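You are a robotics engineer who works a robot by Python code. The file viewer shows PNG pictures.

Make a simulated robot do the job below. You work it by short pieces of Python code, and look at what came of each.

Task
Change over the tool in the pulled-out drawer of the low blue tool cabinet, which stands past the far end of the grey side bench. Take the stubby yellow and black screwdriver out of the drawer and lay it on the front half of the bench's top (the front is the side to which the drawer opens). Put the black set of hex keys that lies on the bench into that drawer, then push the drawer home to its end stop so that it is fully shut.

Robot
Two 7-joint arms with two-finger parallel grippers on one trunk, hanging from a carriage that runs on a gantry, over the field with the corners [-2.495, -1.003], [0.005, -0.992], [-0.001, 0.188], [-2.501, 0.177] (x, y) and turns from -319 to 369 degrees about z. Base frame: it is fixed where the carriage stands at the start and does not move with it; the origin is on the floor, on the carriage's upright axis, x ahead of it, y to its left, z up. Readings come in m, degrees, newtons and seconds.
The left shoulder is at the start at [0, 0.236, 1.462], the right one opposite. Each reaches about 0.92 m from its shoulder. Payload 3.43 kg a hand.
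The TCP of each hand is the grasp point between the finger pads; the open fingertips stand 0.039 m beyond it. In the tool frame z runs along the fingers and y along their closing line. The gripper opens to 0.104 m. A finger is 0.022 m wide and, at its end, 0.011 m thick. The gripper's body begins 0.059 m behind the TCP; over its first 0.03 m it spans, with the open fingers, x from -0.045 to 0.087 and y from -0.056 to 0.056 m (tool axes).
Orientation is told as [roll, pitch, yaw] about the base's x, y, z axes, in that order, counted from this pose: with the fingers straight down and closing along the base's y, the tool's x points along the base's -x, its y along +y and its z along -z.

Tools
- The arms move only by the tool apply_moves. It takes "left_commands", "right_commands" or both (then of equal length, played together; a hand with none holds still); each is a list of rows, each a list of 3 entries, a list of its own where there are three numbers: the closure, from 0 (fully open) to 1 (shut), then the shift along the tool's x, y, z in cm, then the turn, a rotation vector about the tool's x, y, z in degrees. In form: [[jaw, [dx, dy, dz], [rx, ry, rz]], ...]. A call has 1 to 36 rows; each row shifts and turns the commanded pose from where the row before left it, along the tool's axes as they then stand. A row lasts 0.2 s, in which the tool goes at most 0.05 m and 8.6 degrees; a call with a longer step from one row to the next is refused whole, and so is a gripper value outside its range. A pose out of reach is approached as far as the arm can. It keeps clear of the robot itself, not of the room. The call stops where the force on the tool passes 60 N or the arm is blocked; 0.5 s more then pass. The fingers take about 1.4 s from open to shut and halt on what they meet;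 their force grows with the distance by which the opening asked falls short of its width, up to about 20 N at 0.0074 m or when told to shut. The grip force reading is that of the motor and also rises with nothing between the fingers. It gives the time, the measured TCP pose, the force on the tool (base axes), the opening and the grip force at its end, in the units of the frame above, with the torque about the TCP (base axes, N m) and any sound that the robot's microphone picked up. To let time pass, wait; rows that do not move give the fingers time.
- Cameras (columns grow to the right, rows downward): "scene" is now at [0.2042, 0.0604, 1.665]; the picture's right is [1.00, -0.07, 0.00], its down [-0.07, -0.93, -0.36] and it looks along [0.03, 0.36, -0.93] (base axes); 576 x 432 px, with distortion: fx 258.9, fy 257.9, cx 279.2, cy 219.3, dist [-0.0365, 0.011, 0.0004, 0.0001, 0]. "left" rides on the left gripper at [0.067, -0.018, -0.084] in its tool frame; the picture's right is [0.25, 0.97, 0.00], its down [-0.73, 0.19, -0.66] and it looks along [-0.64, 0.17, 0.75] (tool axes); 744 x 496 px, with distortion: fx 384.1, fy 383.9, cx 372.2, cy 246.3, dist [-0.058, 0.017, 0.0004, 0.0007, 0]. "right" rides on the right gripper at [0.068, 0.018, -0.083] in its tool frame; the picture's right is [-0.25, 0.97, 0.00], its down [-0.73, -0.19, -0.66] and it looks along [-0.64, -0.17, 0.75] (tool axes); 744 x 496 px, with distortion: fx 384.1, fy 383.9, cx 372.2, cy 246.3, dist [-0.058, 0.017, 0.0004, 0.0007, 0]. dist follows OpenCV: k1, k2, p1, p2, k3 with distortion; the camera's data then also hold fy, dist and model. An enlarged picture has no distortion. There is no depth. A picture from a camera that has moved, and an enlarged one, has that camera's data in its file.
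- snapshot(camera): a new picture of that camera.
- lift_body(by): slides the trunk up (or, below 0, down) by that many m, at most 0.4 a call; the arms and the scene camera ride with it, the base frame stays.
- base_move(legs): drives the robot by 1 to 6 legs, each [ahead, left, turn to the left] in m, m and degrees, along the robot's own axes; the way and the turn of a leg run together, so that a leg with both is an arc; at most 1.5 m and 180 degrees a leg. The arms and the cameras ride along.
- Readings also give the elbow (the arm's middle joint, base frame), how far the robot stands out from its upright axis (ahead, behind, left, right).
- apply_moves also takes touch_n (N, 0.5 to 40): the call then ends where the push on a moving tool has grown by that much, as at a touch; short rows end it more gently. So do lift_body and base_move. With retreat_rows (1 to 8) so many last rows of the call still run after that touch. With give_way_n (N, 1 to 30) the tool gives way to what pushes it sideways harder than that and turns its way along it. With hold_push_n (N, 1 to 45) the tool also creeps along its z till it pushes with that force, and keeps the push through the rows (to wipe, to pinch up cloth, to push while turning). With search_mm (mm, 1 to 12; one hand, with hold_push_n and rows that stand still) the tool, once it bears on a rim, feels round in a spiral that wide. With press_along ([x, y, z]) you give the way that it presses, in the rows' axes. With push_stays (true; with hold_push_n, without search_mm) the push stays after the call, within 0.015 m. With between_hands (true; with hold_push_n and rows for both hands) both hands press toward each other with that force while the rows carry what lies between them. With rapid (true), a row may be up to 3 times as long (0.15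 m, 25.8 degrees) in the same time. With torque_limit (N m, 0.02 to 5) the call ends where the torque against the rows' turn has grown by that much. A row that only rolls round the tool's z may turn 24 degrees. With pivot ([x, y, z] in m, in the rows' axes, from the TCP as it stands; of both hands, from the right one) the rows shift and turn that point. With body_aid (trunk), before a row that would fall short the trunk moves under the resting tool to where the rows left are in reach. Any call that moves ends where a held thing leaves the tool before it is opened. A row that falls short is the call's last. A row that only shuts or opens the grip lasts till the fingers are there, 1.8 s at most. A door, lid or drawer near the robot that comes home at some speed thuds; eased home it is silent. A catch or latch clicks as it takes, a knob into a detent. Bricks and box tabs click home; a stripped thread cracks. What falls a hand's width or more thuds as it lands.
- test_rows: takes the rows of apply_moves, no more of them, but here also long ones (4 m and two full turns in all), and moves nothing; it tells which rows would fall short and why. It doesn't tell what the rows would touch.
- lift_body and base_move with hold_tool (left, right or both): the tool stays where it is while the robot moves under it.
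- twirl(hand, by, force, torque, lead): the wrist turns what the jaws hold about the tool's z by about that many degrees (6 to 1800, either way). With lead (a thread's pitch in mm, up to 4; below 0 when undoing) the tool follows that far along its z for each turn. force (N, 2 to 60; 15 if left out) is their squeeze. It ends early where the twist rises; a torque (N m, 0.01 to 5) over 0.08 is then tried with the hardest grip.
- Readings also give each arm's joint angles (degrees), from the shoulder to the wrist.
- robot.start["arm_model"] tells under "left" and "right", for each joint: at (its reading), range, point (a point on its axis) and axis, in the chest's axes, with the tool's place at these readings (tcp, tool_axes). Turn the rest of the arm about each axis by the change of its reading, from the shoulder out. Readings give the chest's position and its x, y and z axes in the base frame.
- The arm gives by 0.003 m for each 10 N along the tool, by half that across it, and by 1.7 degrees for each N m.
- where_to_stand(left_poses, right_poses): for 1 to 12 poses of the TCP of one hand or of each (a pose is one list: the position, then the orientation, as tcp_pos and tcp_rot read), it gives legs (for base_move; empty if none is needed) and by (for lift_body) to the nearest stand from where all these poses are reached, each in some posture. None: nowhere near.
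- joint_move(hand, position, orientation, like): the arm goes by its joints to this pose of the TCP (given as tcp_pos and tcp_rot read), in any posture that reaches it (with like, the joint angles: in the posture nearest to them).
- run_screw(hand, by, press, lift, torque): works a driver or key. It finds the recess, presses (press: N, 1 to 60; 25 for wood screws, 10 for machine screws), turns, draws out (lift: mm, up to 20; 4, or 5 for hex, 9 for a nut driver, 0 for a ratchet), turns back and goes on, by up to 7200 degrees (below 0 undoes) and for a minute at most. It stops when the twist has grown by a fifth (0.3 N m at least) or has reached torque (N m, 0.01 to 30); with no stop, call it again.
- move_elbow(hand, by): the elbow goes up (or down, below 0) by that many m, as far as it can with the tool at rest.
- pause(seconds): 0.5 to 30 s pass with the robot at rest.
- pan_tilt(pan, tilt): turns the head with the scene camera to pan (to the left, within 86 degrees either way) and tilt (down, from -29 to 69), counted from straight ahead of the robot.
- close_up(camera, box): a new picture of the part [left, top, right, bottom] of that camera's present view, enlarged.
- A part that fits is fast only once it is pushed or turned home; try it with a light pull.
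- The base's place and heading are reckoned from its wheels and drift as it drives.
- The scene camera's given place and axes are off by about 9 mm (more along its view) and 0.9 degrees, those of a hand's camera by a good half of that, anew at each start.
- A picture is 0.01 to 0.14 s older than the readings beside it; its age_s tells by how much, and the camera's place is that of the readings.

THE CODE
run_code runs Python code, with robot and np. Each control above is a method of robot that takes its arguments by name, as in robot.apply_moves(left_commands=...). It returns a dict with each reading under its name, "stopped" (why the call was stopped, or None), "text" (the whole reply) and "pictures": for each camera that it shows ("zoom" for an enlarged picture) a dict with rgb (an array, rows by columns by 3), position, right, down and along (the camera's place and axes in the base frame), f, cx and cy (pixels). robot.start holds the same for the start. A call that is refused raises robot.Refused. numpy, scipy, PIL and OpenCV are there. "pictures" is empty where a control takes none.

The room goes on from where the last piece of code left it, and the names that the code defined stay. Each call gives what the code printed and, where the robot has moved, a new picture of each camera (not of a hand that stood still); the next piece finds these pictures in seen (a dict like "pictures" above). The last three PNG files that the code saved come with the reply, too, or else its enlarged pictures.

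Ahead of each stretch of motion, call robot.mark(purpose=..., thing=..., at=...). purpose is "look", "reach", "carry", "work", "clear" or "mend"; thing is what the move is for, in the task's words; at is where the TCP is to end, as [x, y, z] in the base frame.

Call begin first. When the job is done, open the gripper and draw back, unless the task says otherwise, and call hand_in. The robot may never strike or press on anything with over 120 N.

Request:
begin()

```text
The code runs in /workdir/runs/start0.
time: 0.0
left_tcp_pos: [0.3431, 0.5105, 0.9996]
left_tcp_rot: [0.1, -0.1, 0.0]
left_force: [0.7, -0.4, -1.5]
left_torque: [-0.01, -0.02, 0.02]
left_finger_gap: 0.104
left_grasp_force: 0.1
left_joint angles: [38.6, -8.6, 27.6, 84.7, 132.6, 130.6, 94.0]
left_elbow: [0.0505, 0.2741, 1.1652]
right_tcp_pos: [0.6361, 0.0176, 1.1535]
right_tcp_rot: [0.1, -0.1, 0.1]
right_force: [0.4, -1.3, 0.2]
right_torque: [0.0, 0.04, 0.01]
right_finger_gap: 0.104
right_grasp_force: 0.0
right_joint angles: [-21.8, 66.7, -6.3, 37.9, 138.2, 121.7, 159.9]
right_elbow: [0.285, -0.1249, 1.3526]
trunk travel left (down, up): [-0.475, 0.165]
robot x, y, heading: [0.0009, 0.0021, -0.1]
stands out: [0.692, 0.103, 0.575, 0.328]
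chest position: [0.0001, -0.0001, 1.462]
chest axes: [[1.0, 0.0, 0.0], [0.0, 1.0, 0.0], [0.0, 0.0, 1.0]]
head pan, tilt: [85.9, 68.8]
at 0 s; pictures: scene, right, left
```

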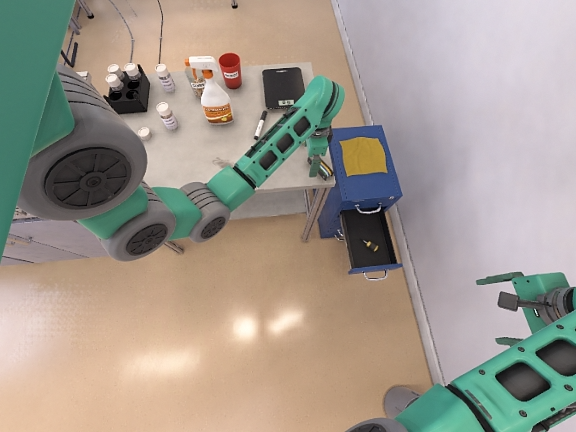

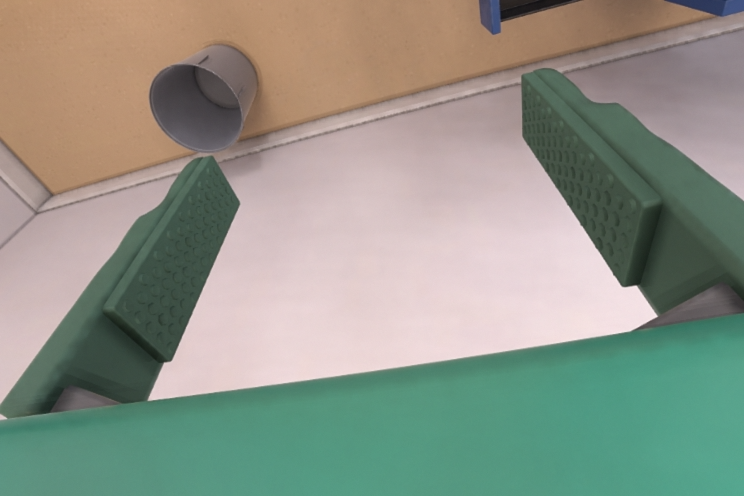

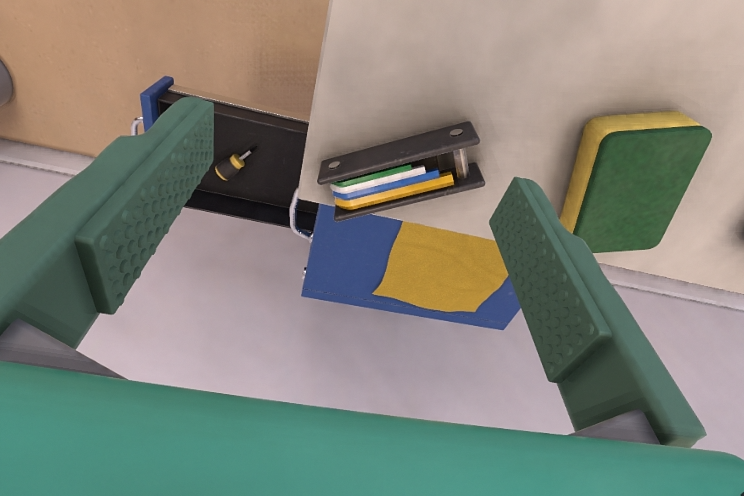

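```python
import numpy as np, cv2
from PIL import Image
print(robot.start.keys())
for k,v in robot.start['pictures'].items():
    print(k,{a:(b if a!='rgb' else b.shape) for a,b in v.items()})
print(robot.start['arm_model'])
print(robot.start['text'])
r=robot.close_up(camera='scene',box=[290,110,430,290])
r=robot.close_up(camera='scene',box=[130,40,350,240])
r=robot.close_up(camera='left',box=[290,90,520,250])
```

```text
dict_keys(['stopped', 'text', 'time', 'left_tcp_pos', 'left_tcp_rot', 'left_force', 'left_torque', 'left_finger_gap', 'left_grasp_force', 'left_joint angles', 'left_elbow', 'right_tcp_pos', 'right_tcp_rot', 'right_force', 'right_torque', 'right_finger_gap', 'right_grasp_force', 'right_joint angles', 'right_elbow', 'trunk travel left (down, up)', 'robot x, y, heading', 'stands out', 'chest position', 'chest axes', 'head pan, tilt', 'pictures', 'arm_model'])
scene {'position': array([0.2042, 0.0604, 1.665 ]), 'right': array([ 0.9975, -0.0707,  0.    ]), 'down': array([-0.0659, -0.9297, -0.3624]), 'along': array([ 0.0256,  0.3614, -0.932 ]), 'f': 258.9, 'cx': 279.2, 'cy': 219.3, 'fy': 257.9, 'dist': array([-0.0365,  0.011 ,  0.0004,  0.0001,  0.    ]), 'model': 'radial', 'age_s': 0.047, 'rgb': (432, 576, 3)}
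right {'position': array([0.5681, 0.0364, 1.2364]), 'right': array([0.2545, 0.967 , 0.0019]), 'down': array([ 0.7278, -0.1928,  0.6582]), 'along': array([ 0.637 , -0.1661, -0.7529]), 'f': 384.1, 'cx': 372.2, 'cy': 246.3, 'fy': 383.9, 'dist': array([-0.058 ,  0.017 ,  0.0004,  0.0007,  0.    ]), 'model': 'radial', 'age_s': 0.027, 'rgb': (496, 744, 3)}
left {'position': array([0.2759, 0.4917, 1.0836]), 'right': array([-2.525e-01,  9.676e-01, -2.000e-04]), 'down': array([0.7284, 0.1902, 0.6583]), 'along': array([ 0.6369,  0.1661, -0.7528]), 'f': 384.1, 'cx': 372.2, 'cy': 246.3, 'fy': 383.9, 'dist': array([-0.058 ,  0.017 ,  0.0004,  0.0007,  0.    ]), 'model': 'radial', 'age_s': 0.037, 'rgb': (496, 744, 3)}
{'left': {'at': [38.58, -8.6, 27.63, 84.75, 132.6, 130.62, 94.02], 'range': [[-107.0, 107.0], [-66.0, 124.0], [-26.0, 95.0], [2.0, 147.0], [-164.0, 164.0], [-164.0, 164.0], [-172.0, 172.0]], 'point': [[0.0, 0.2359, 0.1028], [0.0, 0.2359, 0.0], [-0.0189, 0.2208, -0.1599], [0.0501, 0.2758, -0.3005], [0.1485, 0.3544, -0.3082], [0.343, 0.5095, -0.2472], [0.343, 0.5095, -0.3172]], 'axis': [[0.0, 0.0, 1.0], [0.6236, -0.7818, 0.0], [0.6236, -0.7818, 0.0], [0.6236, -0.7818, 0.0], [-0.7593, -0.6056, -0.2382], [-0.8639, 0.0606, 0.5], [-0.0002, 0.0, 1.0]], 'slides': [False, False, False, False, False, False, False], 'tcp': [0.343, 0.5095, -0.4617], 'tool_axes': [[-1.0, -0.0001, -0.0002], [-0.0001, 1.0, 0.0], [0.0002, 0.0, -1.0]]}, 'right': {'at': [-21.78, 66.75, -6.3, 37.92, 138.18, 121.7, 159.94], 'range': [[-107.0, 107.0], [-66.0, 124.0], [-26.0, 95.0], [2.0, 147.0], [-164.0, 164.0], [-164.0, 164.0], [-172.0, 172.0]], 'point': [[0.0, -0.2359, 0.1028], [0.0, -0.2359, 0.0], [0.138, -0.1808, -0.0638], [0.2858, -0.1217, -0.1109], [0.4015, -0.0754, -0.1305], [0.6368, 0.0186, -0.0933],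 [0.6369, 0.0187, -0.1633]], 'axis': [[0.0, 0.0, -1.0], [0.3711, -0.9286, 0.0], [0.3711, -0.9286, 0.0], [0.3711, -0.9286, 0.0], [0.9187, 0.3672, 0.1455], [0.2981, 0.814, -0.4985], [0.0012, 0.0016, -1.0]], 'slides': [False, False, False, False, False, False, False], 'tcp': [0.6371, 0.0189, -0.3078], 'tool_axes': [[-1.0, 0.0006, -0.0012], [0.0006, 1.0, 0.0016], [0.0012, 0.0016, -1.0]]}}
time: 0.0
left_tcp_pos: [0.3431, 0.5105, 0.9996]
left_tcp_rot: [0.1, -0.1, 0.0]
left_force: [0.7, -0.4, -1.5]
left_torque: [-0.01, -0.02, 0.02]
left_finger_gap: 0.104
left_grasp_force: 0.1
left_joint angles: [38.6, -8.6, 27.6, 84.7, 132.6, 130.6, 94.0]
left_elbow: [0.0505, 0.2741, 1.1652]
right_tcp_pos: [0.6361, 0.0176, 1.1535]
right_tcp_rot: [0.1, -0.1, 0.1]
right_force: [0.4, -1.3, 0.2]
right_torque: [0.0, 0.04, 0.01]
right_finger_gap: 0.104
right_grasp_force: 0.0
right_joint angles: [-21.8, 66.7, -6.3, 37.9, 138.2, 121.7, 159.9]
right_elbow: [0.285, -0.1249, 1.3526]
trunk travel left (down, up): [-0.475, 0.165]
robot x, y, heading: [0.0009, 0.0021, -0.1]
stands out: [0.692, 0.103, 0.575, 0.328]
chest position: [0.0001, -0.0001, 1.462]
chest axes: [[1.0, 0.0, 0.0], [0.0, 1.0, 0.0], [0.0, 0.0, 1.0]]
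head pan, tilt: [85.9, 68.8]
at 0 s; pictures: 002_zoom.png, 003_zoom.png, 004_zoom.png
```

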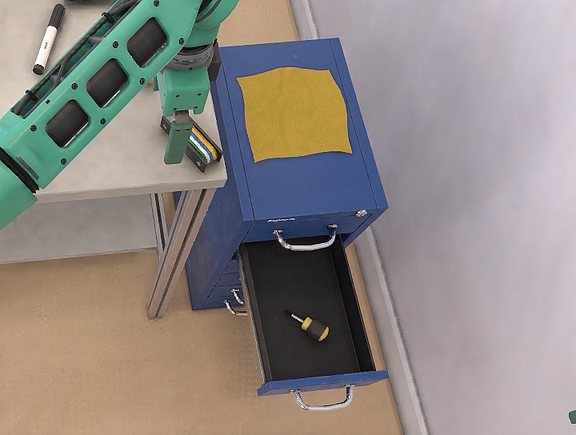

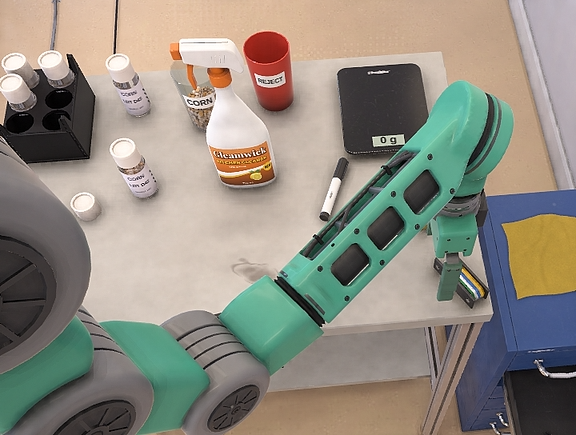

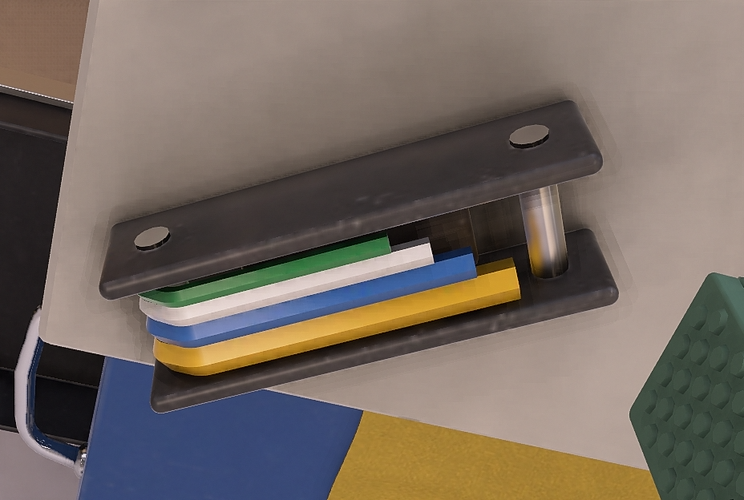

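```python
def ray(p,u,v):
    f=p['f']; fy=p.get('fy',f)
    K=np.array([[f,0,p['cx']],[0,fy,p['cy']],[0,0,1.]])
    d=p.get('dist')
    if d is not None:
        xy=cv2.undistortPoints(np.array([[[u,v]]],float),K,np.array(d,float)).ravel()
    else: xy=np.array([(u-p['cx'])/f,(v-p['cy'])/fy])
    r=np.array(p['along'])+xy[0]*np.array(p['right'])+xy[1]*np.array(p['down'])
    return np.array(p['position'],float), r/np.linalg.norm(r)
def onz(p,u,v,z):
    o,d=ray(p,u,v); return o+d*(z-o[2])/d[2]
def tri(*obs):
    A=np.zeros((3,3));b=np.zeros(3);R=[]
    for p,u,v in obs:
        o,d=ray(p,u,v);M=np.eye(3)-np.outer(d,d);A+=M;b+=M@o;R.append((o,M))
    x=np.linalg.solve(A,b)
    return np.round(x,4),[round(float(np.linalg.norm(M@(x-o))),4) for o,M in R]
def proj(p,X):
    X=np.array(X,float)-p['position']
    c=np.array([X@p['right'],X@p['down'],X@p['along']])
    f=p['f']; fy=p.get('fy',f)
    K=np.array([[f,0,p['cx']],[0,fy,p['cy']],[0,0,1.]])
    d=p.get('dist'); d=np.zeros(5) if d is None else np.array(d,float)
    return cv2.projectPoints(c[None],np.zeros(3),np.zeros(3),K,d)[0].ravel()
S0=robot.start['pictures']['scene'];L0=robot.start['pictures']['left'];R0=robot.start['pictures']['right']
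zA=robot.close_up(camera='scene',box=[325,190,421,286])['pictures']['zoom']
zB=robot.close_up(camera='left',box=[120,60,330,260])['pictures']['zoom']
zC=robot.close_up(camera='scene',box=[290,130,386,210])['pictures']['zoom']
print({a:(b if a!='rgb' else b.shape) for a,b in zA.items()})
```

```text
{'position': array([0.2042, 0.0604, 1.665 ]), 'right': array([ 0.9975, -0.0707,  0.    ]), 'down': array([-0.0659, -0.9297, -0.3624]), 'along': array([ 0.0256,  0.3614, -0.932 ]), 'f': 1156.7, 'cx': -135.0, 'cy': 132.7, 'age_s': 0.047, 'rgb': (435, 576, 3)}
at 0 s; pictures: 005_zoom.png, 006_zoom.png, 007_zoom.png
```

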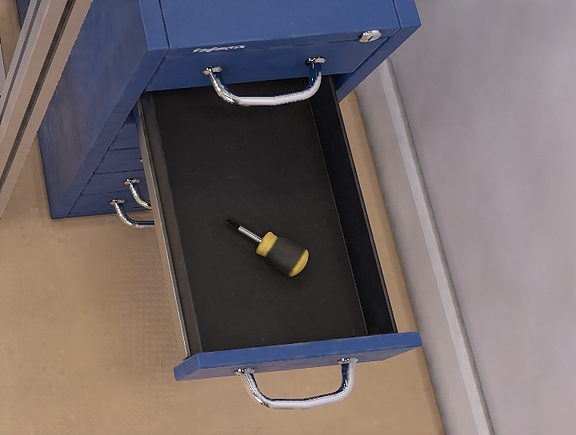

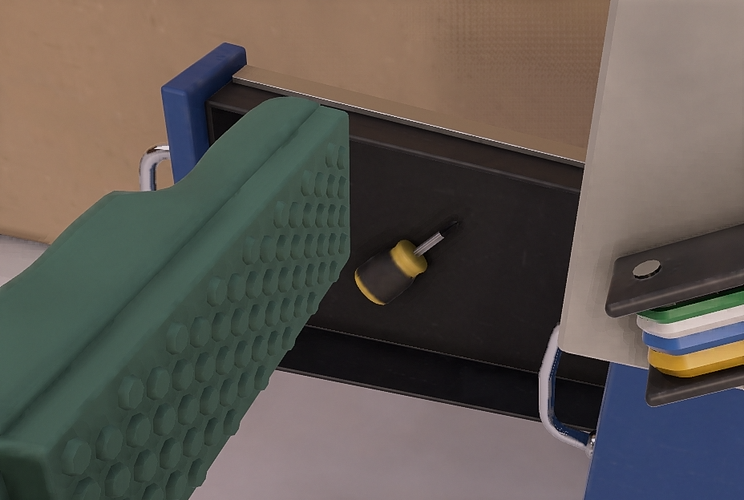

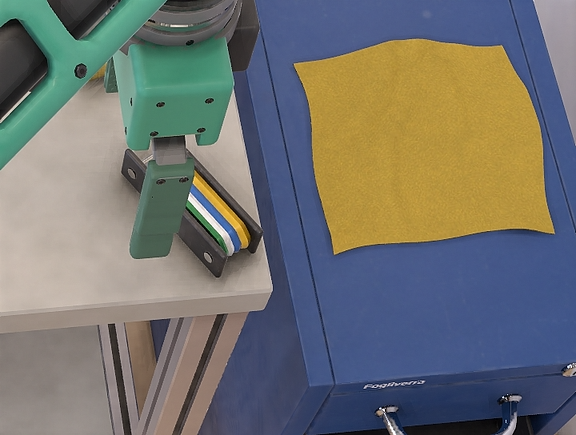

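```python
zD=robot.close_up(camera='left',box=[290,90,520,250])['pictures']['zoom']
print('sd tip',tri((zA,225,221),(zB,459,220)))
print('sd shaft/handle',tri((zA,262,240),(zB,416,252)))
print('sd butt',tri((zA,303,267),(zB,366,292)))
print('sd mid',tri((zA,285,255),(zB,388,275)))
print('drawer front top left outer',tri((zA,174,369),(zB,225,43)))
print('drawer front top left inner',tri((zA,194,353),(zB,245,48)))
print('bench corner',tri((zC,272,290),(zD,40,338)), tri((zC,272,290),(zB,560,351)))
print('rivet near',tri((zC,208,257),(zD,152,237)))
print('rivet far',tri((zC,131,174),(zD,529,136)))
print('cab top front right',tri((S0,402,195),(L0,302,295)))
print('cab top back right',tri((S0,382,125),(L0,504,329)))
print('cloth fr',tri((zC,555,233),(L0,373,293)))
print('cloth br',tri((zC,503,46),(L0,475,312)))
print('cloth fl',tri((zC,334,254),(L0,403,222)))
```

```text
sd tip (array([0.6013, 0.3831, 0.5073]), [0.0024, 0.0024])
sd shaft/handle (array([0.6319, 0.3577, 0.5123]), [0.0044, 0.0044])
sd butt (array([0.6674, 0.3259, 0.5177]), [0.0029, 0.0029])
sd mid (array([0.6521, 0.34  , 0.5151]), [0.0035, 0.0035])
drawer front top left outer (array([0.526 , 0.2372, 0.4957]), [0.002, 0.002])
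drawer front top left inner (array([0.5379, 0.2491, 0.4951]), [0.0129, 0.0129])
bench corner (array([0.4254, 0.4826, 0.879 ]), [0.0044, 0.0044]) (array([0.4258, 0.4829, 0.8791]), [0.0039, 0.0039])
rivet near (array([0.3838, 0.4993, 0.8988]), [0.0032, 0.0032])
rivet far (array([0.3379, 0.5462, 0.927 ]), [0.0022, 0.0022])
cab top front right (array([0.7526, 0.5062, 0.6828]), [0.0102, 0.0102])
cab top back right (array([0.7533, 0.8714, 0.6821]), [0.017, 0.017])
cloth fr (array([0.7138, 0.6138, 0.6878]), [0.011, 0.011])
cloth br (array([0.7086, 0.7883, 0.6951]), [0.0146, 0.0146])
cloth fl (array([0.5225, 0.5912, 0.7384]), [0.0014, 0.0014])
at 0 s; pictures: 008_zoom.png
```

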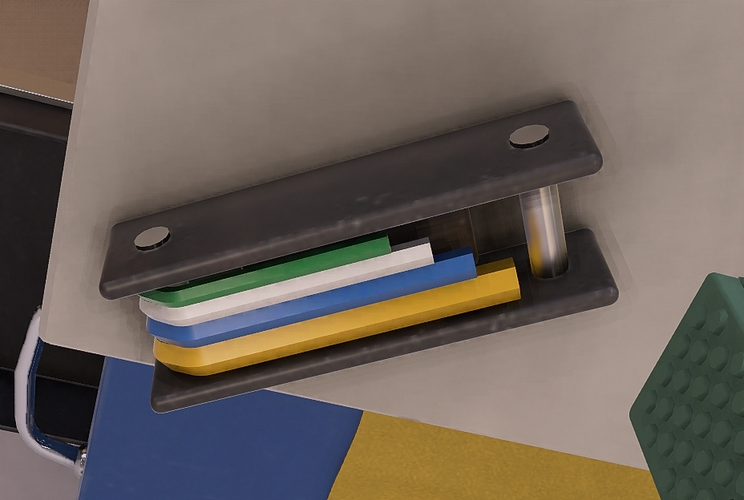

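```python
zE=robot.close_up(camera='right',box=[440,0,744,100])['pictures']['zoom']
zF=robot.close_up(camera='scene',box=[290,170,410,260])['pictures']['zoom']
zG=robot.close_up(camera='left',box=[270,180,540,360])['pictures']['zoom']
print('cab foot FL',onz(zA,52,218,0))
for z in (0.66,0.68,0.7,0.72,0.74):
    print(z,'cab top FL',onz(zA,147,50,z),'FR',onz(zA,420,25,z))
print('wall base', onz(S0,405,290,0), onz(S0,433,380,0), onz(S0,335,20,0))
print('wall base R', onz(R0,55,194,0), onz(R0,700,20,0))
```

```text
cab foot FL [0.52028109 0.54911977 0.        ]
0.66 cab top FL [0.50755478 0.51585935 0.66      ] FR [0.77519626 0.52364324 0.66      ]
0.68 cab top FL [0.50151787 0.50679549 0.68      ] FR [0.76383315 0.51442447 0.68      ]
0.7 cab top FL [0.49548096 0.49773162 0.7       ] FR [0.75247004 0.5052057  0.7       ]
0.72 cab top FL [0.48944405 0.48866775 0.72      ] FR [0.74110693 0.49598693 0.72      ]
0.74 cab top FL [0.48340713 0.47960388 0.74      ] FR [0.72974382 0.48676816 0.74      ]
wall base [1.00577841 0.17222608 0.        ] [ 1.04759498 -0.33050178  0.        ] [0.96938109 2.84181794 0.        ]
wall base R [ 1.02895186 -1.37431161  0.        ] [1.01129568 0.90730688 0.        ]
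at 0 s; pictures: 009_zoom.png, 010_zoom.png, 011_zoom.png
```

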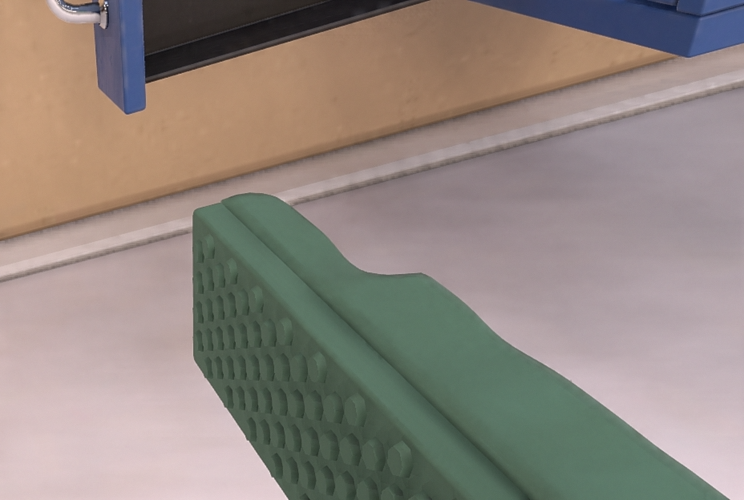

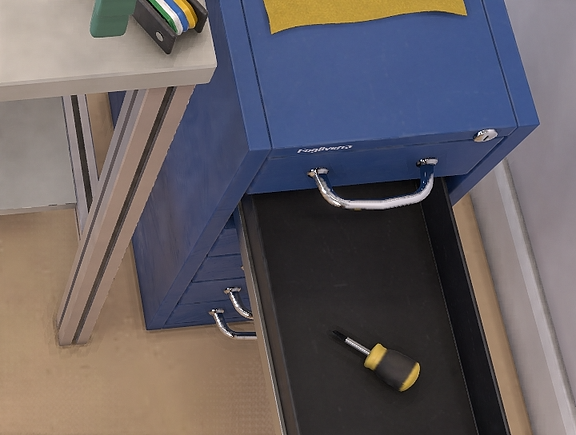

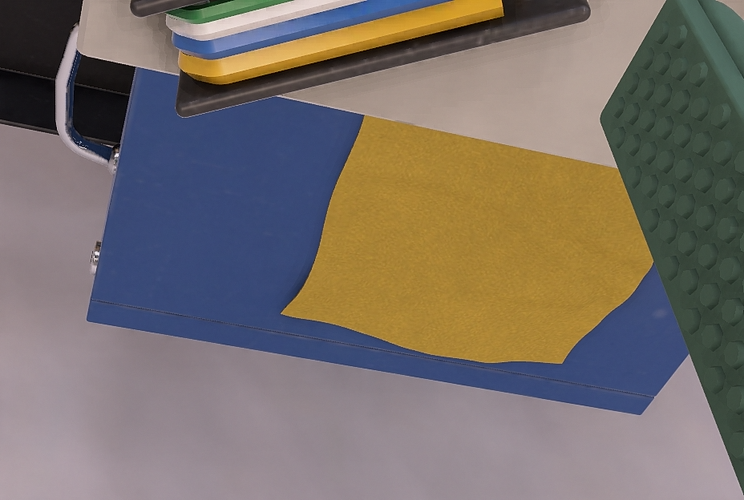

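```python
from scipy.spatial.transform import Rotation as Rot
Rdown=np.array([[-1,0,0],[0,1,0],[0,0,-1.]]).T
def Rtool(rpy): return Rot.from_euler('xyz',rpy,degrees=True).as_matrix()@Rdown
def rpy_of(R): return Rot.from_matrix(R@Rdown.T).as_euler('xyz',degrees=True)
st=robot.start
pL=np.array(st['left_tcp_pos']);RL=Rtool(st['left_tcp_rot'])
pR=np.array(st['right_tcp_pos']);RR=Rtool(st['right_tcp_rot'])
for sx in(-1,1):
  for sy in(-1,1):
    t=np.array([0.011*sx,0.052*sy,0.039])
    print(t,'L',proj(L0,pL+RL@t).round(1),'R',proj(R0,pR+RR@t).round(1),'S-L',proj(S0,pL+RL@t).round(1),'zC',proj(zC,pL+RL@t).round(1),'S-R',proj(S0,pR+RR@t).round(1))
zH=robot.close_up(camera='scene',box=[465,255,561,355])['pictures']['zoom']
zI=robot.close_up(camera='left',box=[130,80,270,200])['pictures']['zoom']
zJ=robot.close_up(camera='left',box=[460,160,600,280])['pictures']['zoom']
for sx in(-1,1):
  for sy in(-1,1):
    t=np.array([0.011*sx,0.052*sy,0.039])
    print(t,'zH',proj(zH,pR+RR@t).round(1),'zI',proj(zI,pL+RL@t).round(1),'zJ',proj(zJ,pL+RL@t).round(1))
```

```text
[-0.011 -0.052  0.039] L [228.7 162.3] R [252.1 223.9] S-L [318.2 179.4] zC [179.4 270.2] S-R [509.9 351.7]
[-0.011  0.052  0.039] L [493.3 220.5] R [517.3 165.3] S-L [314.2 151.7] zC [157.9 120.4] S-R [491.  296.7]
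[ 0.011 -0.052  0.039] L [230.2 104. ] R [225.4 178.3] S-L [311.2 179.8] zC [141.6 272.6] S-R [499.1 352.8]
[0.011 0.052 0.039] L [519.8 174.6] R [515.7 107. ] S-L [307.5 152. ] zC [121.9 122.6] S-R [480.9 297.6]
[-0.011 -0.052  0.039] zH [276.6 419.5] zI [496.7 346.9] zJ [-875.8   13.1]
[-0.011  0.052  0.039] zH [190.6 179.8] zI [1563.8  582.9] zJ [214.4 254.3]
[ 0.011 -0.052  0.039] zH [229.  423.4] zI [500.  107.9] zJ [-872.3 -231. ]
[0.011 0.052 0.039] zH [146.3 183.3] zI [1673.2  396.7] zJ [326.2  64. ]
at 0 s; pictures: 012_zoom.png, 013_zoom.png, 014_zoom.png
```

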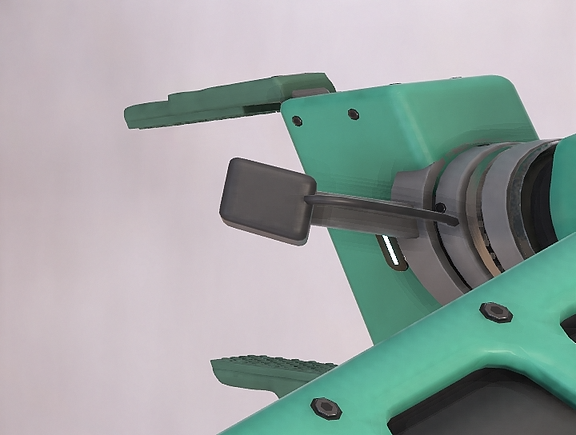

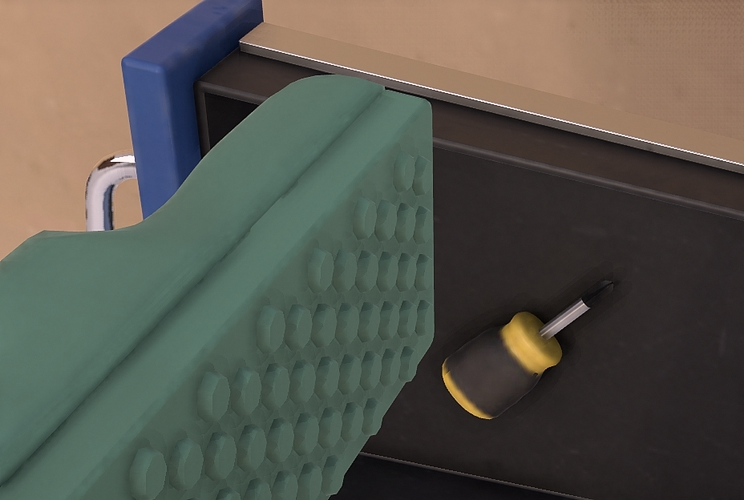

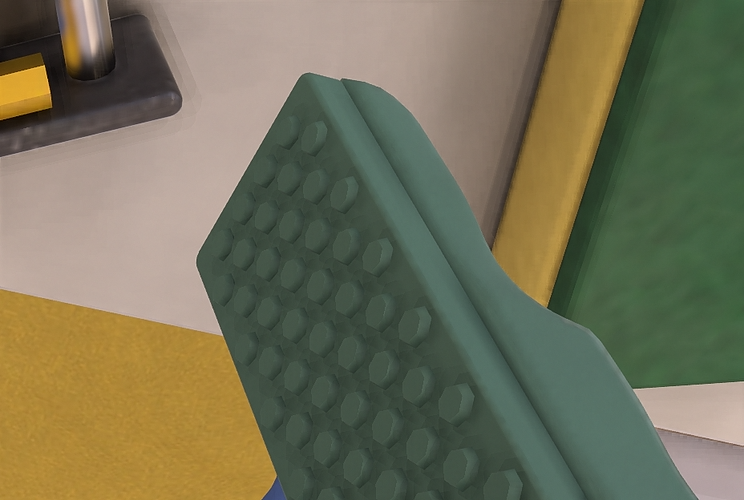

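```python
zK=robot.close_up(camera='scene',box=[290,110,430,290])['pictures']['zoom']
zL=robot.close_up(camera='right',box=[150,130,290,250])['pictures']['zoom']
zM=robot.close_up(camera='right',box=[470,50,610,170])['pictures']['zoom']
```

```text
at 0 s; pictures: 015_zoom.png, 016_zoom.png, 017_zoom.png
```

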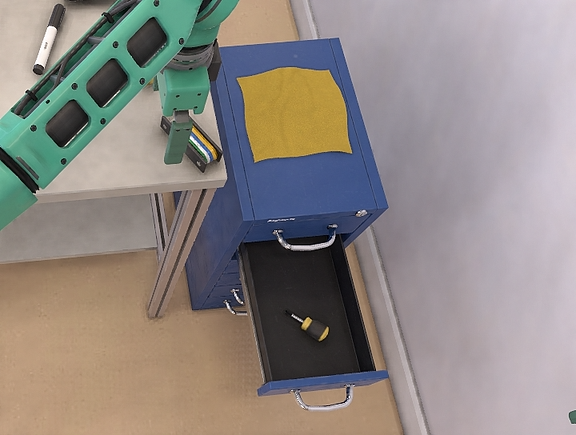

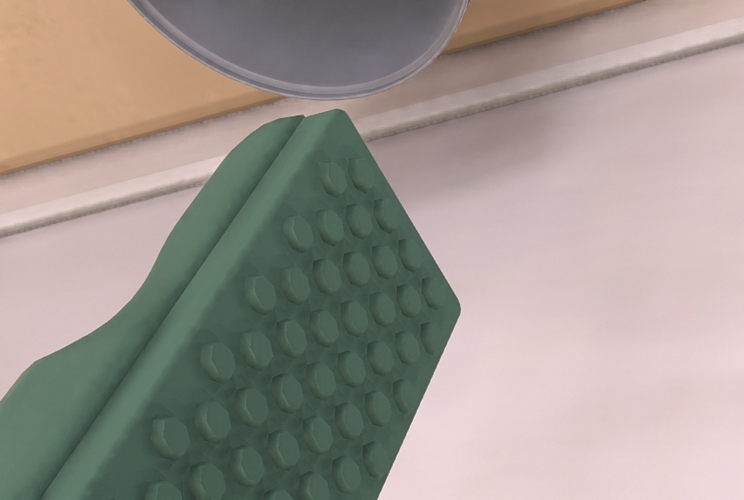

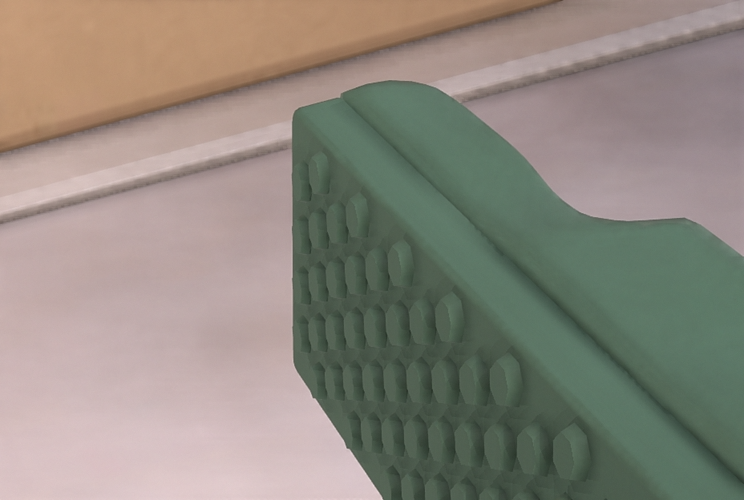

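```python
from scipy.optimize import least_squares
def corr(p,c):
    # c: translation (camera axes, m) and rotation vector (camera axes, rad)
    q=dict(p); M=np.array([p['right'],p['down'],p['along']],float).T
    U,_,Vt=np.linalg.svd(M); M=U@Vt
    q['position']=np.array(p['position'])+M@c[:3]
    M2=M@Rot.from_rotvec(c[3:]).as_matrix()
    q['right'],q['down'],q['along']=M2.T
    return q
def angres(p,u,v,X):
    o,d=ray(p,u,v); w=X-o; w=w/np.linalg.norm(w)
    e=w-d
    return np.array([e@p['right'],e@p['down']])
OBS={
 'sdtip':[('S',zA,225,221),('L',zI,617,283)],
 'sdneck':[('S',zA,262,240),('L',zI,544,334)],
 'bench':[('S',zC,272,290),('L',zD,40,338)],
 'riv1':[('S',zC,208,257),('L',zD,152,237)],
 'riv2':[('S',zC,131,174),('L',zD,529,136)],
 'cabFR':[('S',zF,539,122),('L',zG,87,321),('R',zE,690,55)],
 'clFR':[('S',zC,555,233),('L',zG,281,315)],
 'clBR':[('S',zC,503,46),('L',zG,563,363)],
 'cabBR':[('S',zK,339,38),('L',zG,641,414)],
 'drFR':[('S',zA,422,345),('R',zE,127,113)],
 'drFL':[('S',zA,174,369),('L',zI,122,60)],
 'cabFL':[('S',zA,147,50)],
 'cabFoot':[('S',zA,52,218)],
 'clFL':[('S',zC,334,254)],
}
names=list(OBS)
X0={'cabFL':[.5,.5,.7],'cabFoot':[.5,.5,0],'clFL':[.53,.6,.7]}
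for n in names:
    if n not in X0: X0[n]=tri(*[o[1:] for o in OBS[n]])[0]
FING=[('L',zI,432,100,(1,-1)),('L',zI,435,340,(-1,-1)),('L',zJ,304,70,(1,1)),('L',zJ,195,262,(-1,1)),
      ('R',zL,342,107,(1,-1)),('R',zL,462,311,(-1,-1)),('R',zM,293,108,(1,1)),('R',zM,293,364,(-1,1))]
def unpack(x):
    C={'S':x[0:6],'L':x[6:12],'R':x[12:18]}; g=x[18:20]
    P={n:x[20+3*i:23+3*i] for i,n in enumerate(names)}
    return C,g,P
def res(x):
    C,g,P=unpack(x); r=[]
    r+=list(C['S'][:3]/np.array([.007,.007,.012]))+list(C['S'][3:]/np.radians(.7))
    for k in 'LR': r+=list(C[k][:3]/.005)+list(C[k][3:]/np.radians(.45))
    r+=[(g[0]-.053)/.001,(g[1]-.011)/.0005]
    for n in names:
        for k,p,u,v in OBS[n]:
            r+=list(angres(corr(p,C[k]),u,v,P[n])/0.0015)
    for k,p,u,v,(sx,sy) in FING:
        pp,RRr=(pL,RL) if k=='L' else (pR,RR)
        r+=list(angres(corr(p,C[k]),u,v,pp+RRr@np.array([g[1]*sx,g[0]*sy,.039]))/0.004)
    # scene sees fingertips
    r+=list(angres(corr(zC,C['S']),150,257,pL+RL@np.array([0,-.060,.039]))/0.003)
    r+=list(angres(corr(zH,C['S']),127,118,pR+RR@np.array([0.011,.058,.039]))/0.004)
    r+=[(P['riv1'][2]-P['riv2'][2])/.001,(P['cabFR'][2]-P['cabBR'][2])/.001,(P['cabFR'][2]-P['cabFL'][2])/.001,(P['clFR'][2]-P['cabFR'][2]-.002)/.002,(P['clBR'][2]-P['cabFR'][2]-.002)/.002,(P['clFL'][2]-P['cabFR'][2]-.002)/.002,
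        (P['drFR'][2]-P['drFL'][2])/.001,P['cabFoot'][2]/.01]
    r+=list((P['cabFoot'][:2]-P['cabFL'][:2])/.02)
    return np.array(r)
x0=np.concatenate([np.zeros(18),[.053,.011]]+[np.array(X0[n],float) for n in names])
sol=least_squares(res,x0,loss='soft_l1')
C,g,P=unpack(sol.x)
np.set_printoptions(precision=4,suppress=True,linewidth=160)
for k in C: print(k,C[k][:3]*1000,np.degrees(C[k][3:]))
print(g)
cov=np.linalg.inv(sol.jac.T@sol.jac); sd=np.sqrt(np.diag(cov))
for i,n in enumerate(names): print(n,P[n],sd[20+3*i:23+3*i])
print(res(sol.x).round(1))
```

```text
S [-3.17    4.0474 -5.5866] [-0.8835  0.5741  1.1472]
L [3.1828 1.2398 0.6042] [0.5619 0.1377 0.0713]
R [0.6194 8.0687 4.5275] [-0.0814  0.3249  0.249 ]
[0.0537 0.011 ]
sdtip [0.6372 0.3725 0.4271] [0.0051 0.0036 0.0101]
sdneck [0.6668 0.3437 0.4372] [0.0054 0.0037 0.0101]
bench [0.4463 0.4819 0.839 ] [0.0027 0.0011 0.004 ]
riv1 [0.4038 0.5028 0.8537] [0.0026 0.0009 0.0046]
riv2 [0.3618 0.573  0.8537] [0.0021 0.0016 0.0047]
cabFR [0.8014 0.5037 0.6253] [0.005  0.0036 0.0072]
clFR [0.7616 0.6235 0.6274] [0.0051 0.0042 0.0073]
clBR [0.7607 0.8197 0.6271] [0.0055 0.0064 0.0074]
cabBR [0.8005 0.8988 0.6253] [0.0058 0.0074 0.0073]
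drFR [0.7813 0.2063 0.5016] [0.0051 0.0036 0.0081]
drFL [0.5515 0.2037 0.5016] [0.0046 0.0035 0.0081]
cabFL [0.5248 0.5015 0.6253] [0.0034 0.0038 0.0072]
cabFoot [0.5281 0.5093 0.0007] [0.0069 0.0068 0.0099]
clFL [0.5682 0.6208 0.6273] [0.0038 0.0048 0.0075]
[-0.5  0.6 -0.5 -1.3  0.8  1.6  0.6  0.2  0.1  1.2  0.3  0.2  0.1  1.6  0.9 -0.2  0.7  0.6  0.7 -0.1  0.5 -0.3 -0.1 -0.3 -0.7  0.4  0.1  0.4 -0.3  0.3  0.
  0.1 -0.1  0.2  0.   0.   0.2 -0.6 -0.1 -0.1 -0.1  0.7  0.2  0.2  0.  -0.1  0.1  0.   0.  -0.1 -0.2 -0.2 -0.1  0.  -0.1  0.  -0.   0.1 -0.1  0.3  0.2  0.1
 12.  -0.5 -0.2 -0.9  0.  -0.  -0.   0.1 -0.  -0.   0.   0.2 -0.   0.4  0.  -0.2  0.  -0.4 -0.   0.   0.  -0.3 -0.1  0.   0.   0.3 -0.4 -1.  -0.4  0.7  0.1
  0.   0.   0.1 -0.1  0.   0.   0.1  0.2  0.4]
at 0 s; pictures: none, as the robot has not moved
```

```python
zN=robot.close_up(camera='scene',box=[342,245,410,290])['pictures']['zoom']
zO=robot.close_up(camera='left',box=[115,60,215,160])['pictures']['zoom']
zP=robot.close_up(camera='right',box=[440,0,560,50])['pictures']['zoom']
```

```text
at 0 s; pictures: 018_zoom.png, 019_zoom.png, 020_zoom.png
```

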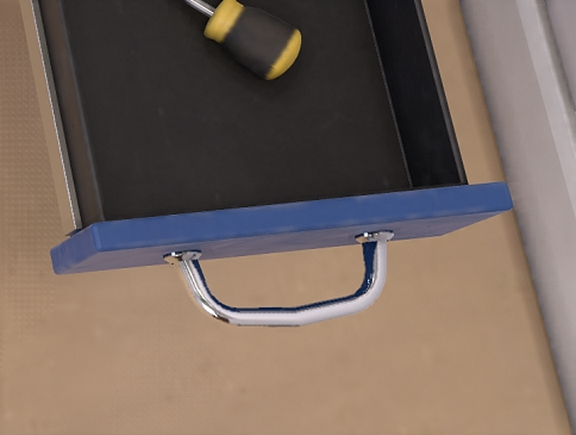

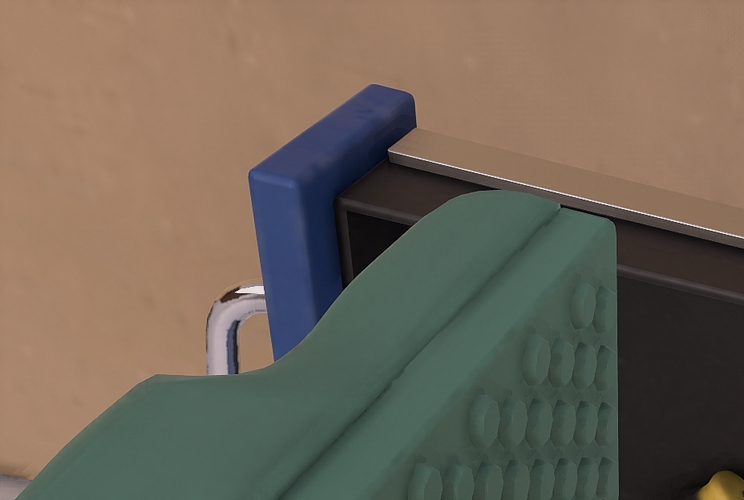

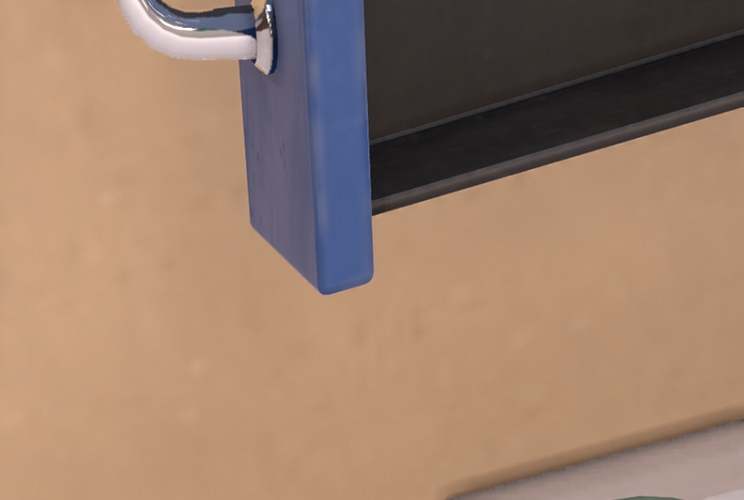

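```python
OBS['drFL']=[('S',zN,97,251),('L',zO,248,173)]
OBS['drFR']=[('S',zN,514,208),('R',zP,321,296)]
OBS['drFLb']=[('S',zN,55,276),('L',zO,371,82)]
OBS['drFRb']=[('S',zN,448,239),('R',zP,250,225)]
OBS['hR']=[('S',zN,375,238),('R',zP,268,38)]
names=list(OBS)
for n in names:
    if n not in X0: X0[n]=tri(*[o[1:] for o in OBS[n]])[0]
res0=res
def res2(x):
    C,g,P=unpack(x)
    return np.concatenate([res0(x),(P['drFL'][:2]-P['drFLb'][:2])/.001,(P['drFR'][:2]-P['drFRb'][:2])/.002,[(P['drFRb'][2]-P['drFLb'][2])/.002]])
x0=np.concatenate([np.zeros(18),[.053,.011]]+[np.array(X0[n],float) for n in names])
sol=least_squares(res2,x0,loss='soft_l1')
C,g,P=unpack(sol.x)
for k in C: print(k,C[k][:3]*1000,np.degrees(C[k][3:]))
cov=np.linalg.inv(sol.jac.T@sol.jac); sd=np.sqrt(np.diag(cov))
for i,n in enumerate(names): print(n,P[n],sd[20+3*i:23+3*i])
print(res2(sol.x).round(1))
cS=lambda p:corr(p,C['S']); cL=lambda p:corr(p,C['L']); cR=lambda p:corr(p,C['R'])
zb=P['bench'][2]
print('bench front edge',onz(cS(S0),334,184,zb),onz(cS(S0),250,191,zb),'back right',onz(cS(S0),311,63,zb),'back left',onz(cS(S0),160,72,zb))
for n,(u,v) in dict(marker1=(256,138),marker2=(265,112),spray=(220,122),scaleFL=(265,109),jar=(171,127),cap=(144,135),stain=(222,161)).items(): print(n,onz(cS(S0),u,v,zb))
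for n,(u,v) in dict(s1=(585,122),s2=(690,113),s3=(560,222)).items(): print('sponge',onz(cL(L0),u,v,zb))
```

```text
S [-3.0399  4.982  -5.8071] [-0.7914  0.5384  1.194 ]
L [3.0194 1.1666 0.7372] [0.5435 0.2057 0.0351]
R [0.5682 8.0865 4.5659] [-0.0701  0.3421  0.2502]
sdtip [0.6367 0.3733 0.428 ] [0.0051 0.0035 0.0101]
sdneck [0.6664 0.3446 0.438 ] [0.0051 0.0035 0.0098]
bench [0.4459 0.4821 0.8395] [0.0026 0.0011 0.0038]
riv1 [0.4034 0.5029 0.8547] [0.0025 0.0009 0.0043]
riv2 [0.3614 0.5727 0.8547] [0.002  0.0015 0.0044]
cabFR [0.8014 0.5044 0.6252] [0.0049 0.0036 0.007 ]
clFR [0.7616 0.6242 0.6274] [0.005  0.0041 0.0072]
clBR [0.7607 0.8206 0.627 ] [0.0053 0.0063 0.0073]
cabBR [0.8007 0.8999 0.6251] [0.0057 0.0073 0.0071]
drFR [0.7814 0.2052 0.503 ] [0.005  0.0035 0.0075]
drFL [0.5521 0.205  0.5031] [0.0038 0.0032 0.0074]
cabFL [0.5245 0.5023 0.6252] [0.0033 0.0037 0.0071]
cabFoot [0.5272 0.5111 0.0007] [0.0066 0.0064 0.0099]
clFL [0.568  0.6217 0.6272] [0.0038 0.0047 0.0073]
drFLb [0.552  0.205  0.4116] [0.0038 0.0033 0.0088]
drFRb [0.7814 0.205  0.4117] [0.0052 0.0037 0.009 ]
hR [0.7248 0.2052 0.4501] [0.0059 0.004  0.0152]
[-0.4  0.7 -0.5 -1.1  0.8  1.7  0.6  0.2  0.1  1.2  0.5  0.1  0.1  1.6  0.9 -0.2  0.8  0.6  0.7 -0.1  0.8 -0.4 -0.1 -0.4 -0.4  0.3  0.1  0.3 -0.3  0.3  0.
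  0.1 -0.1  0.2  0.   0.   0.2 -0.4 -0.1 -0.1  0.   0.7  0.2  0.   0.2 -0.   0.2  0.   0.1 -0.1 -0.2 -0.2 -0.1  0.1 -0.2  0.1 -0.   0.1  0.5  0.6  0.3 -0.3
  0.4 -0.1 -0.  -0.3  0.  -0.  -0.   0.1 -0.  -0.   0.  -0.1 -0.1  0.  -0.6 -0.1 -0.   0.3  0.1 -0.4 -0.3 -0.   0.   0.1 -0.1  0.3  0.1 -0.1  0.  -0.3 -0.
  0.   0.1 -0.3 -0.1  0.  -0.   0.3 -0.4 -0.9 -0.3  0.5  0.   0.   0.   0.1 -0.1  0.  -0.   0.1  0.1  0.4  0.1 -0.  -0.   0.1  0.1]
bench front edge [0.4405 0.4793 0.8395] [0.1371 0.479  0.8395] back right [0.4433 1.0978 0.8395] back left [-0.2306  1.1085  0.8395]
marker1 [0.1725 0.7075 0.8395]
marker2 [0.2168 0.8338 0.8395]
spray [0.0334 0.8    0.8395]
scaleFL [0.218  0.8495 0.8395]
jar [-0.1624  0.7949  0.8395]
cap [-0.2674  0.7664  0.8395]
stain [0.0392 0.6146 0.8395]
sponge [0.3372 0.6586 0.8395]
sponge [0.3124 0.7238 0.8395]
sponge [0.4158 0.6888 0.8395]
at 0 s; pictures: none, as the robot has not moved
```

```python
AM=robot.start['arm_model']
def fk(q,hand='left'):
    m=AM[hand]; R=np.eye(3); t=np.zeros(3); pts=[]
    for i in range(7):
        a=np.array(m['axis'][i]);a=a/np.linalg.norm(a);p=np.array(m['point'][i])
        pts.append(R@p+t)
        Ri=Rot.from_rotvec(a*np.radians(q[i]-m['at'][i])).as_matrix()
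        t=R@(p-Ri@p)+t; R=R@Ri
    return R@np.array(m['tcp'])+t, R@np.array(m['tool_axes']).T, np.array(pts)
rng=np.array(AM['left']['range'])
def ik(pos,R,stand,q0):
    x,y,h,z=stand; Rb=Rot.from_euler('z',h,degrees=True).as_matrix()
    p=Rb.T@(np.array(pos)-[x,y,z]); Rr=Rb.T@R
    def f(q):
        a,b,_=fk(q)
        return np.concatenate([(a-p)*1000,np.degrees(Rot.from_matrix(b@Rr.T).as_rotvec())*3,(q-q0)*0.002,[(q[2]-25)*0.01]])
    s=least_squares(f,np.clip(q0,rng[:,0]+1,rng[:,1]-1),bounds=(rng[:,0],rng[:,1]))
    pts=fk(s.x)[2]@Rb.T+[x,y,z]
    return s.x,np.linalg.norm(s.fun[:6]),pts
def Rdir(d,yaw):
    # tool pointing along d, reached from straight down with the given yaw by the least turn
    d=np.array(d,float);d/=np.linalg.norm(d);ax=np.cross([0,0,-1],d);n=np.linalg.norm(ax)
    T=np.eye(3) if n<1e-9 else Rot.from_rotvec(ax/n*np.arctan2(n,-d[2])).as_matrix()
    return T@Rtool([0,0,yaw])
q0=np.array(AM['left']['at'])
np.set_printoptions(precision=3,suppress=True,linewidth=170)
for (y,h) in [(0.10,-35),(0.12,-32),(0.08,-30),(0.14,-38)]:
    print('stand',y,h)
    for n,pos,R,z in [('sd',(0.684,0.328,0.462),Rtool([0,0,-44]),1.062),('sd',(0.684,0.328,0.462),Rtool([0,0,-44]),1.02),('lay',(0.26,0.60,0.88),Rtool([0,0,-30]),1.42),('hex',(0.397,0.547,0.882),Rtool([0,0,-59]),1.42),
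        ('drop',(0.66,0.34,0.462),Rtool([0,0,-59]),1.062),('push0',(0.65,0.13,0.48),Rdir((0.3,0.45,-0.84),-59),1.03),('push1',(0.65,0.44,0.48),Rdir((0.3,0.65,-0.7),-59),1.03)]:
        q,e,pts=ik(pos,R,(0,y,h,z),q0)
        print(' ',n,z,q.round(0),round(e,2),'elb',pts[3],'wr',pts[5])
print(robot.where_to_stand(left_poses=[[0.684,0.328,0.462,0,0,-44],[0.66,0.34,0.462,0,0,-59]])['text'])
```

```text
stand 0.1 -35
  sd 1.062 [ 39.  22.  22.  29. 155.  87. 107.] 0.0 elb [0.336 0.306 0.823] wr [0.684 0.328 0.677]
  sd 1.02 [ 39.  17.  23.  41. 150.  98. 102.] 0.0 elb [0.317 0.305 0.768] wr [0.684 0.328 0.677]
  lay 1.42 [103. -28.  25.  96. 143. 113.  45.] 0.0 elb [0.118 0.25  1.114] wr [0.26  0.6   1.094]
  hex 1.42 [ 79. -22.  25.  90. 142. 115.  39.] 0.0 elb [0.126 0.284 1.111] wr [0.397 0.547 1.096]
  drop 1.062 [ 40.  15.  23.  39. 153.  91.  89.] 0.0 elb [0.304 0.308 0.801] wr [0.66  0.34  0.677]
  push0 1.03 [  5.  11.  24.  46. 118.  96. 128.] 0.0 elb [0.269 0.216 0.76 ] wr [0.586 0.033 0.66 ]
  push1 1.03 [ 36.  -3.  24.  59. 113.  76. 113.] 0.0 elb [0.221 0.295 0.731] wr [0.586 0.301 0.63 ]
stand 0.12 -32
  sd 1.062 [ 33.  26.  21.  24. 156.  84. 111.] 0.0 elb [0.34  0.323 0.835] wr [0.684 0.328 0.677]
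  sd 1.02 [ 33.  20.  23.  37. 151.  96. 106.] 0.0 elb [0.319 0.323 0.776] wr [0.684 0.328 0.677]
  lay 1.42 [ 96. -32.  25.  99. 143. 113.  49.] 0.0 elb [0.096 0.26  1.118] wr [0.26  0.6   1.094]
  hex 1.42 [ 72. -24.  25.  92. 142. 114.  43.] 0.0 elb [0.107 0.305 1.111] wr [0.397 0.547 1.096]
  drop 1.062 [ 34.  17.  23.  35. 154.  90.  92.] 0.0 elb [0.305 0.327 0.808] wr [0.66  0.34  0.677]
  push0 1.03 [  0.  18.  23.  37. 118.  94. 132.] 0.0 elb [0.28  0.223 0.778] wr [0.586 0.033 0.66 ]
  push1 1.03 [ 30.  -0.  24.  56. 112.  79. 115.] 0.0 elb [0.222 0.316 0.735] wr [0.586 0.301 0.63 ]
stand 0.08 -30
  sd 1.062 [ 34.  31.  20.  18. 157.  81. 108.] 0.0 elb [0.348 0.302 0.849] wr [0.684 0.328 0.677]
  sd 1.02 [ 34.  23.  23.  33. 152.  94. 103.] 0.0 elb [0.323 0.3   0.785] wr [0.684 0.328 0.677]
  lay 1.42 [ 96. -25.  25.  93. 142. 114.  47.] 0.0 elb [0.105 0.255 1.112] wr [0.26  0.6   1.094]
  hex 1.42 [ 73. -18.  25.  87. 142. 115.  40.] 0.0 elb [0.122 0.288 1.11 ] wr [0.397 0.547 1.096]
  drop 1.062 [ 36.  20.  23.  31. 154.  88.  89.] 0.0 elb [0.311 0.304 0.817] wr [0.66  0.34  0.677]
  push0 1.03 [  2.  14.  23.  42. 119.  93. 128.] 0.0 elb [0.266 0.205 0.768] wr [0.586 0.033 0.66 ]
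  push1 1.03 [ 32.   1.  24.  54. 114.  75. 114.] 0.0 elb [0.223 0.288 0.738] wr [0.586 0.301 0.63 ]
stand 0.14 -38
  sd 1.062 [ 38.  18.  23.  34. 154.  89. 110.] 0.0 elb [0.33  0.327 0.811] wr [0.684 0.328 0.677]
  sd 1.02 [ 38.  14.  24.  45. 149. 100. 105.] 0.0 elb [0.315 0.326 0.759] wr [0.684 0.328 0.677]
  lay 1.42 [105. -34.  25. 101. 143. 112.  46.] 0.0 elb [0.114 0.252 1.121] wr [0.26  0.6   1.094]
  hex 1.42 [ 79. -27.  25.  95. 142. 114.  42.] 0.0 elb [0.113 0.297 1.113] wr [0.397 0.547 1.096]
  drop 1.062 [ 40.  11.  24.  43. 152.  93.  92.] 0.0 elb [0.3   0.33  0.792] wr [0.66  0.34  0.677]
  push0 1.03 [  4.  14.  23.  42. 117.  97. 131.] 0.0 elb [0.283 0.234 0.766] wr [0.586 0.033 0.66 ]
  push1 1.03 [ 35.  -5.  24.  61. 111.  81. 114.] 0.0 elb [0.221 0.322 0.729] wr [0.586 0.301 0.63 ]
legs: [[-0.0007, 0.15, 0.0], [0.0, 0.0, -60.0]]
by: -0.4
at 0 s; pictures: scene
```

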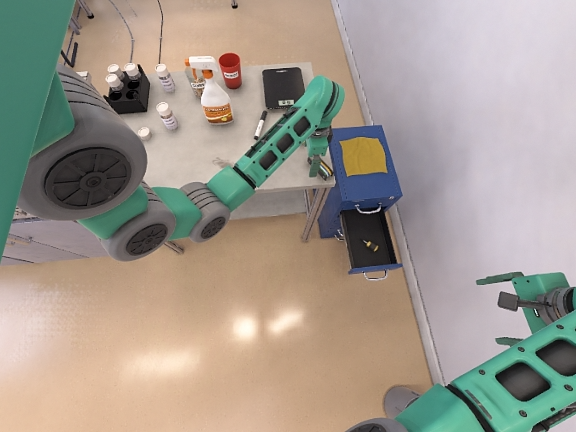

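```python
def show(r,hand='left'):
    print('stopped:',r['stopped'],'| t',r['time'])
    for k in ('tcp_pos','tcp_rot','force','torque','finger_gap','grasp_force','joint angles','elbow'):
        print(' ',k,r.get(hand+'_'+k))
    print('  base',r.get('robot x, y, heading'),'chest',r.get('chest position'),'right',r.get('right_tcp_pos'))
    ex=[l for l in r['text'].splitlines() if not l.startswith(('left_','right_','time','trunk','robot x','stands','chest','head'))]
    print('  ',ex)
robot.mark(purpose='reach',thing='stubby yellow and black screwdriver',at=[0.684,0.328,0.462])
r=robot.base_move(legs=[[-0.034,0.096,-35]])
show(r)
```

```text
stopped: None | t 2.2
  tcp_pos [0.5691, 0.3211, 1.0006]
  tcp_rot [0.0, -0.1, -35.0]
  force [0.0, -1.2, 0.0]
  torque [-0.02, -0.02, -0.02]
  finger_gap 0.104
  grasp_force 0.1
  joint angles [38.6, -8.6, 27.6, 84.7, 132.6, 130.6, 94.0]
  elbow [0.1939, 0.2981, 1.1612]
  base [-0.0046, 0.106, -35.1] chest [-0.0045, 0.1003, 1.4602] right [0.5295, -0.2479, 1.1541]
   []
at 2 s; pictures: scene, right, left
```

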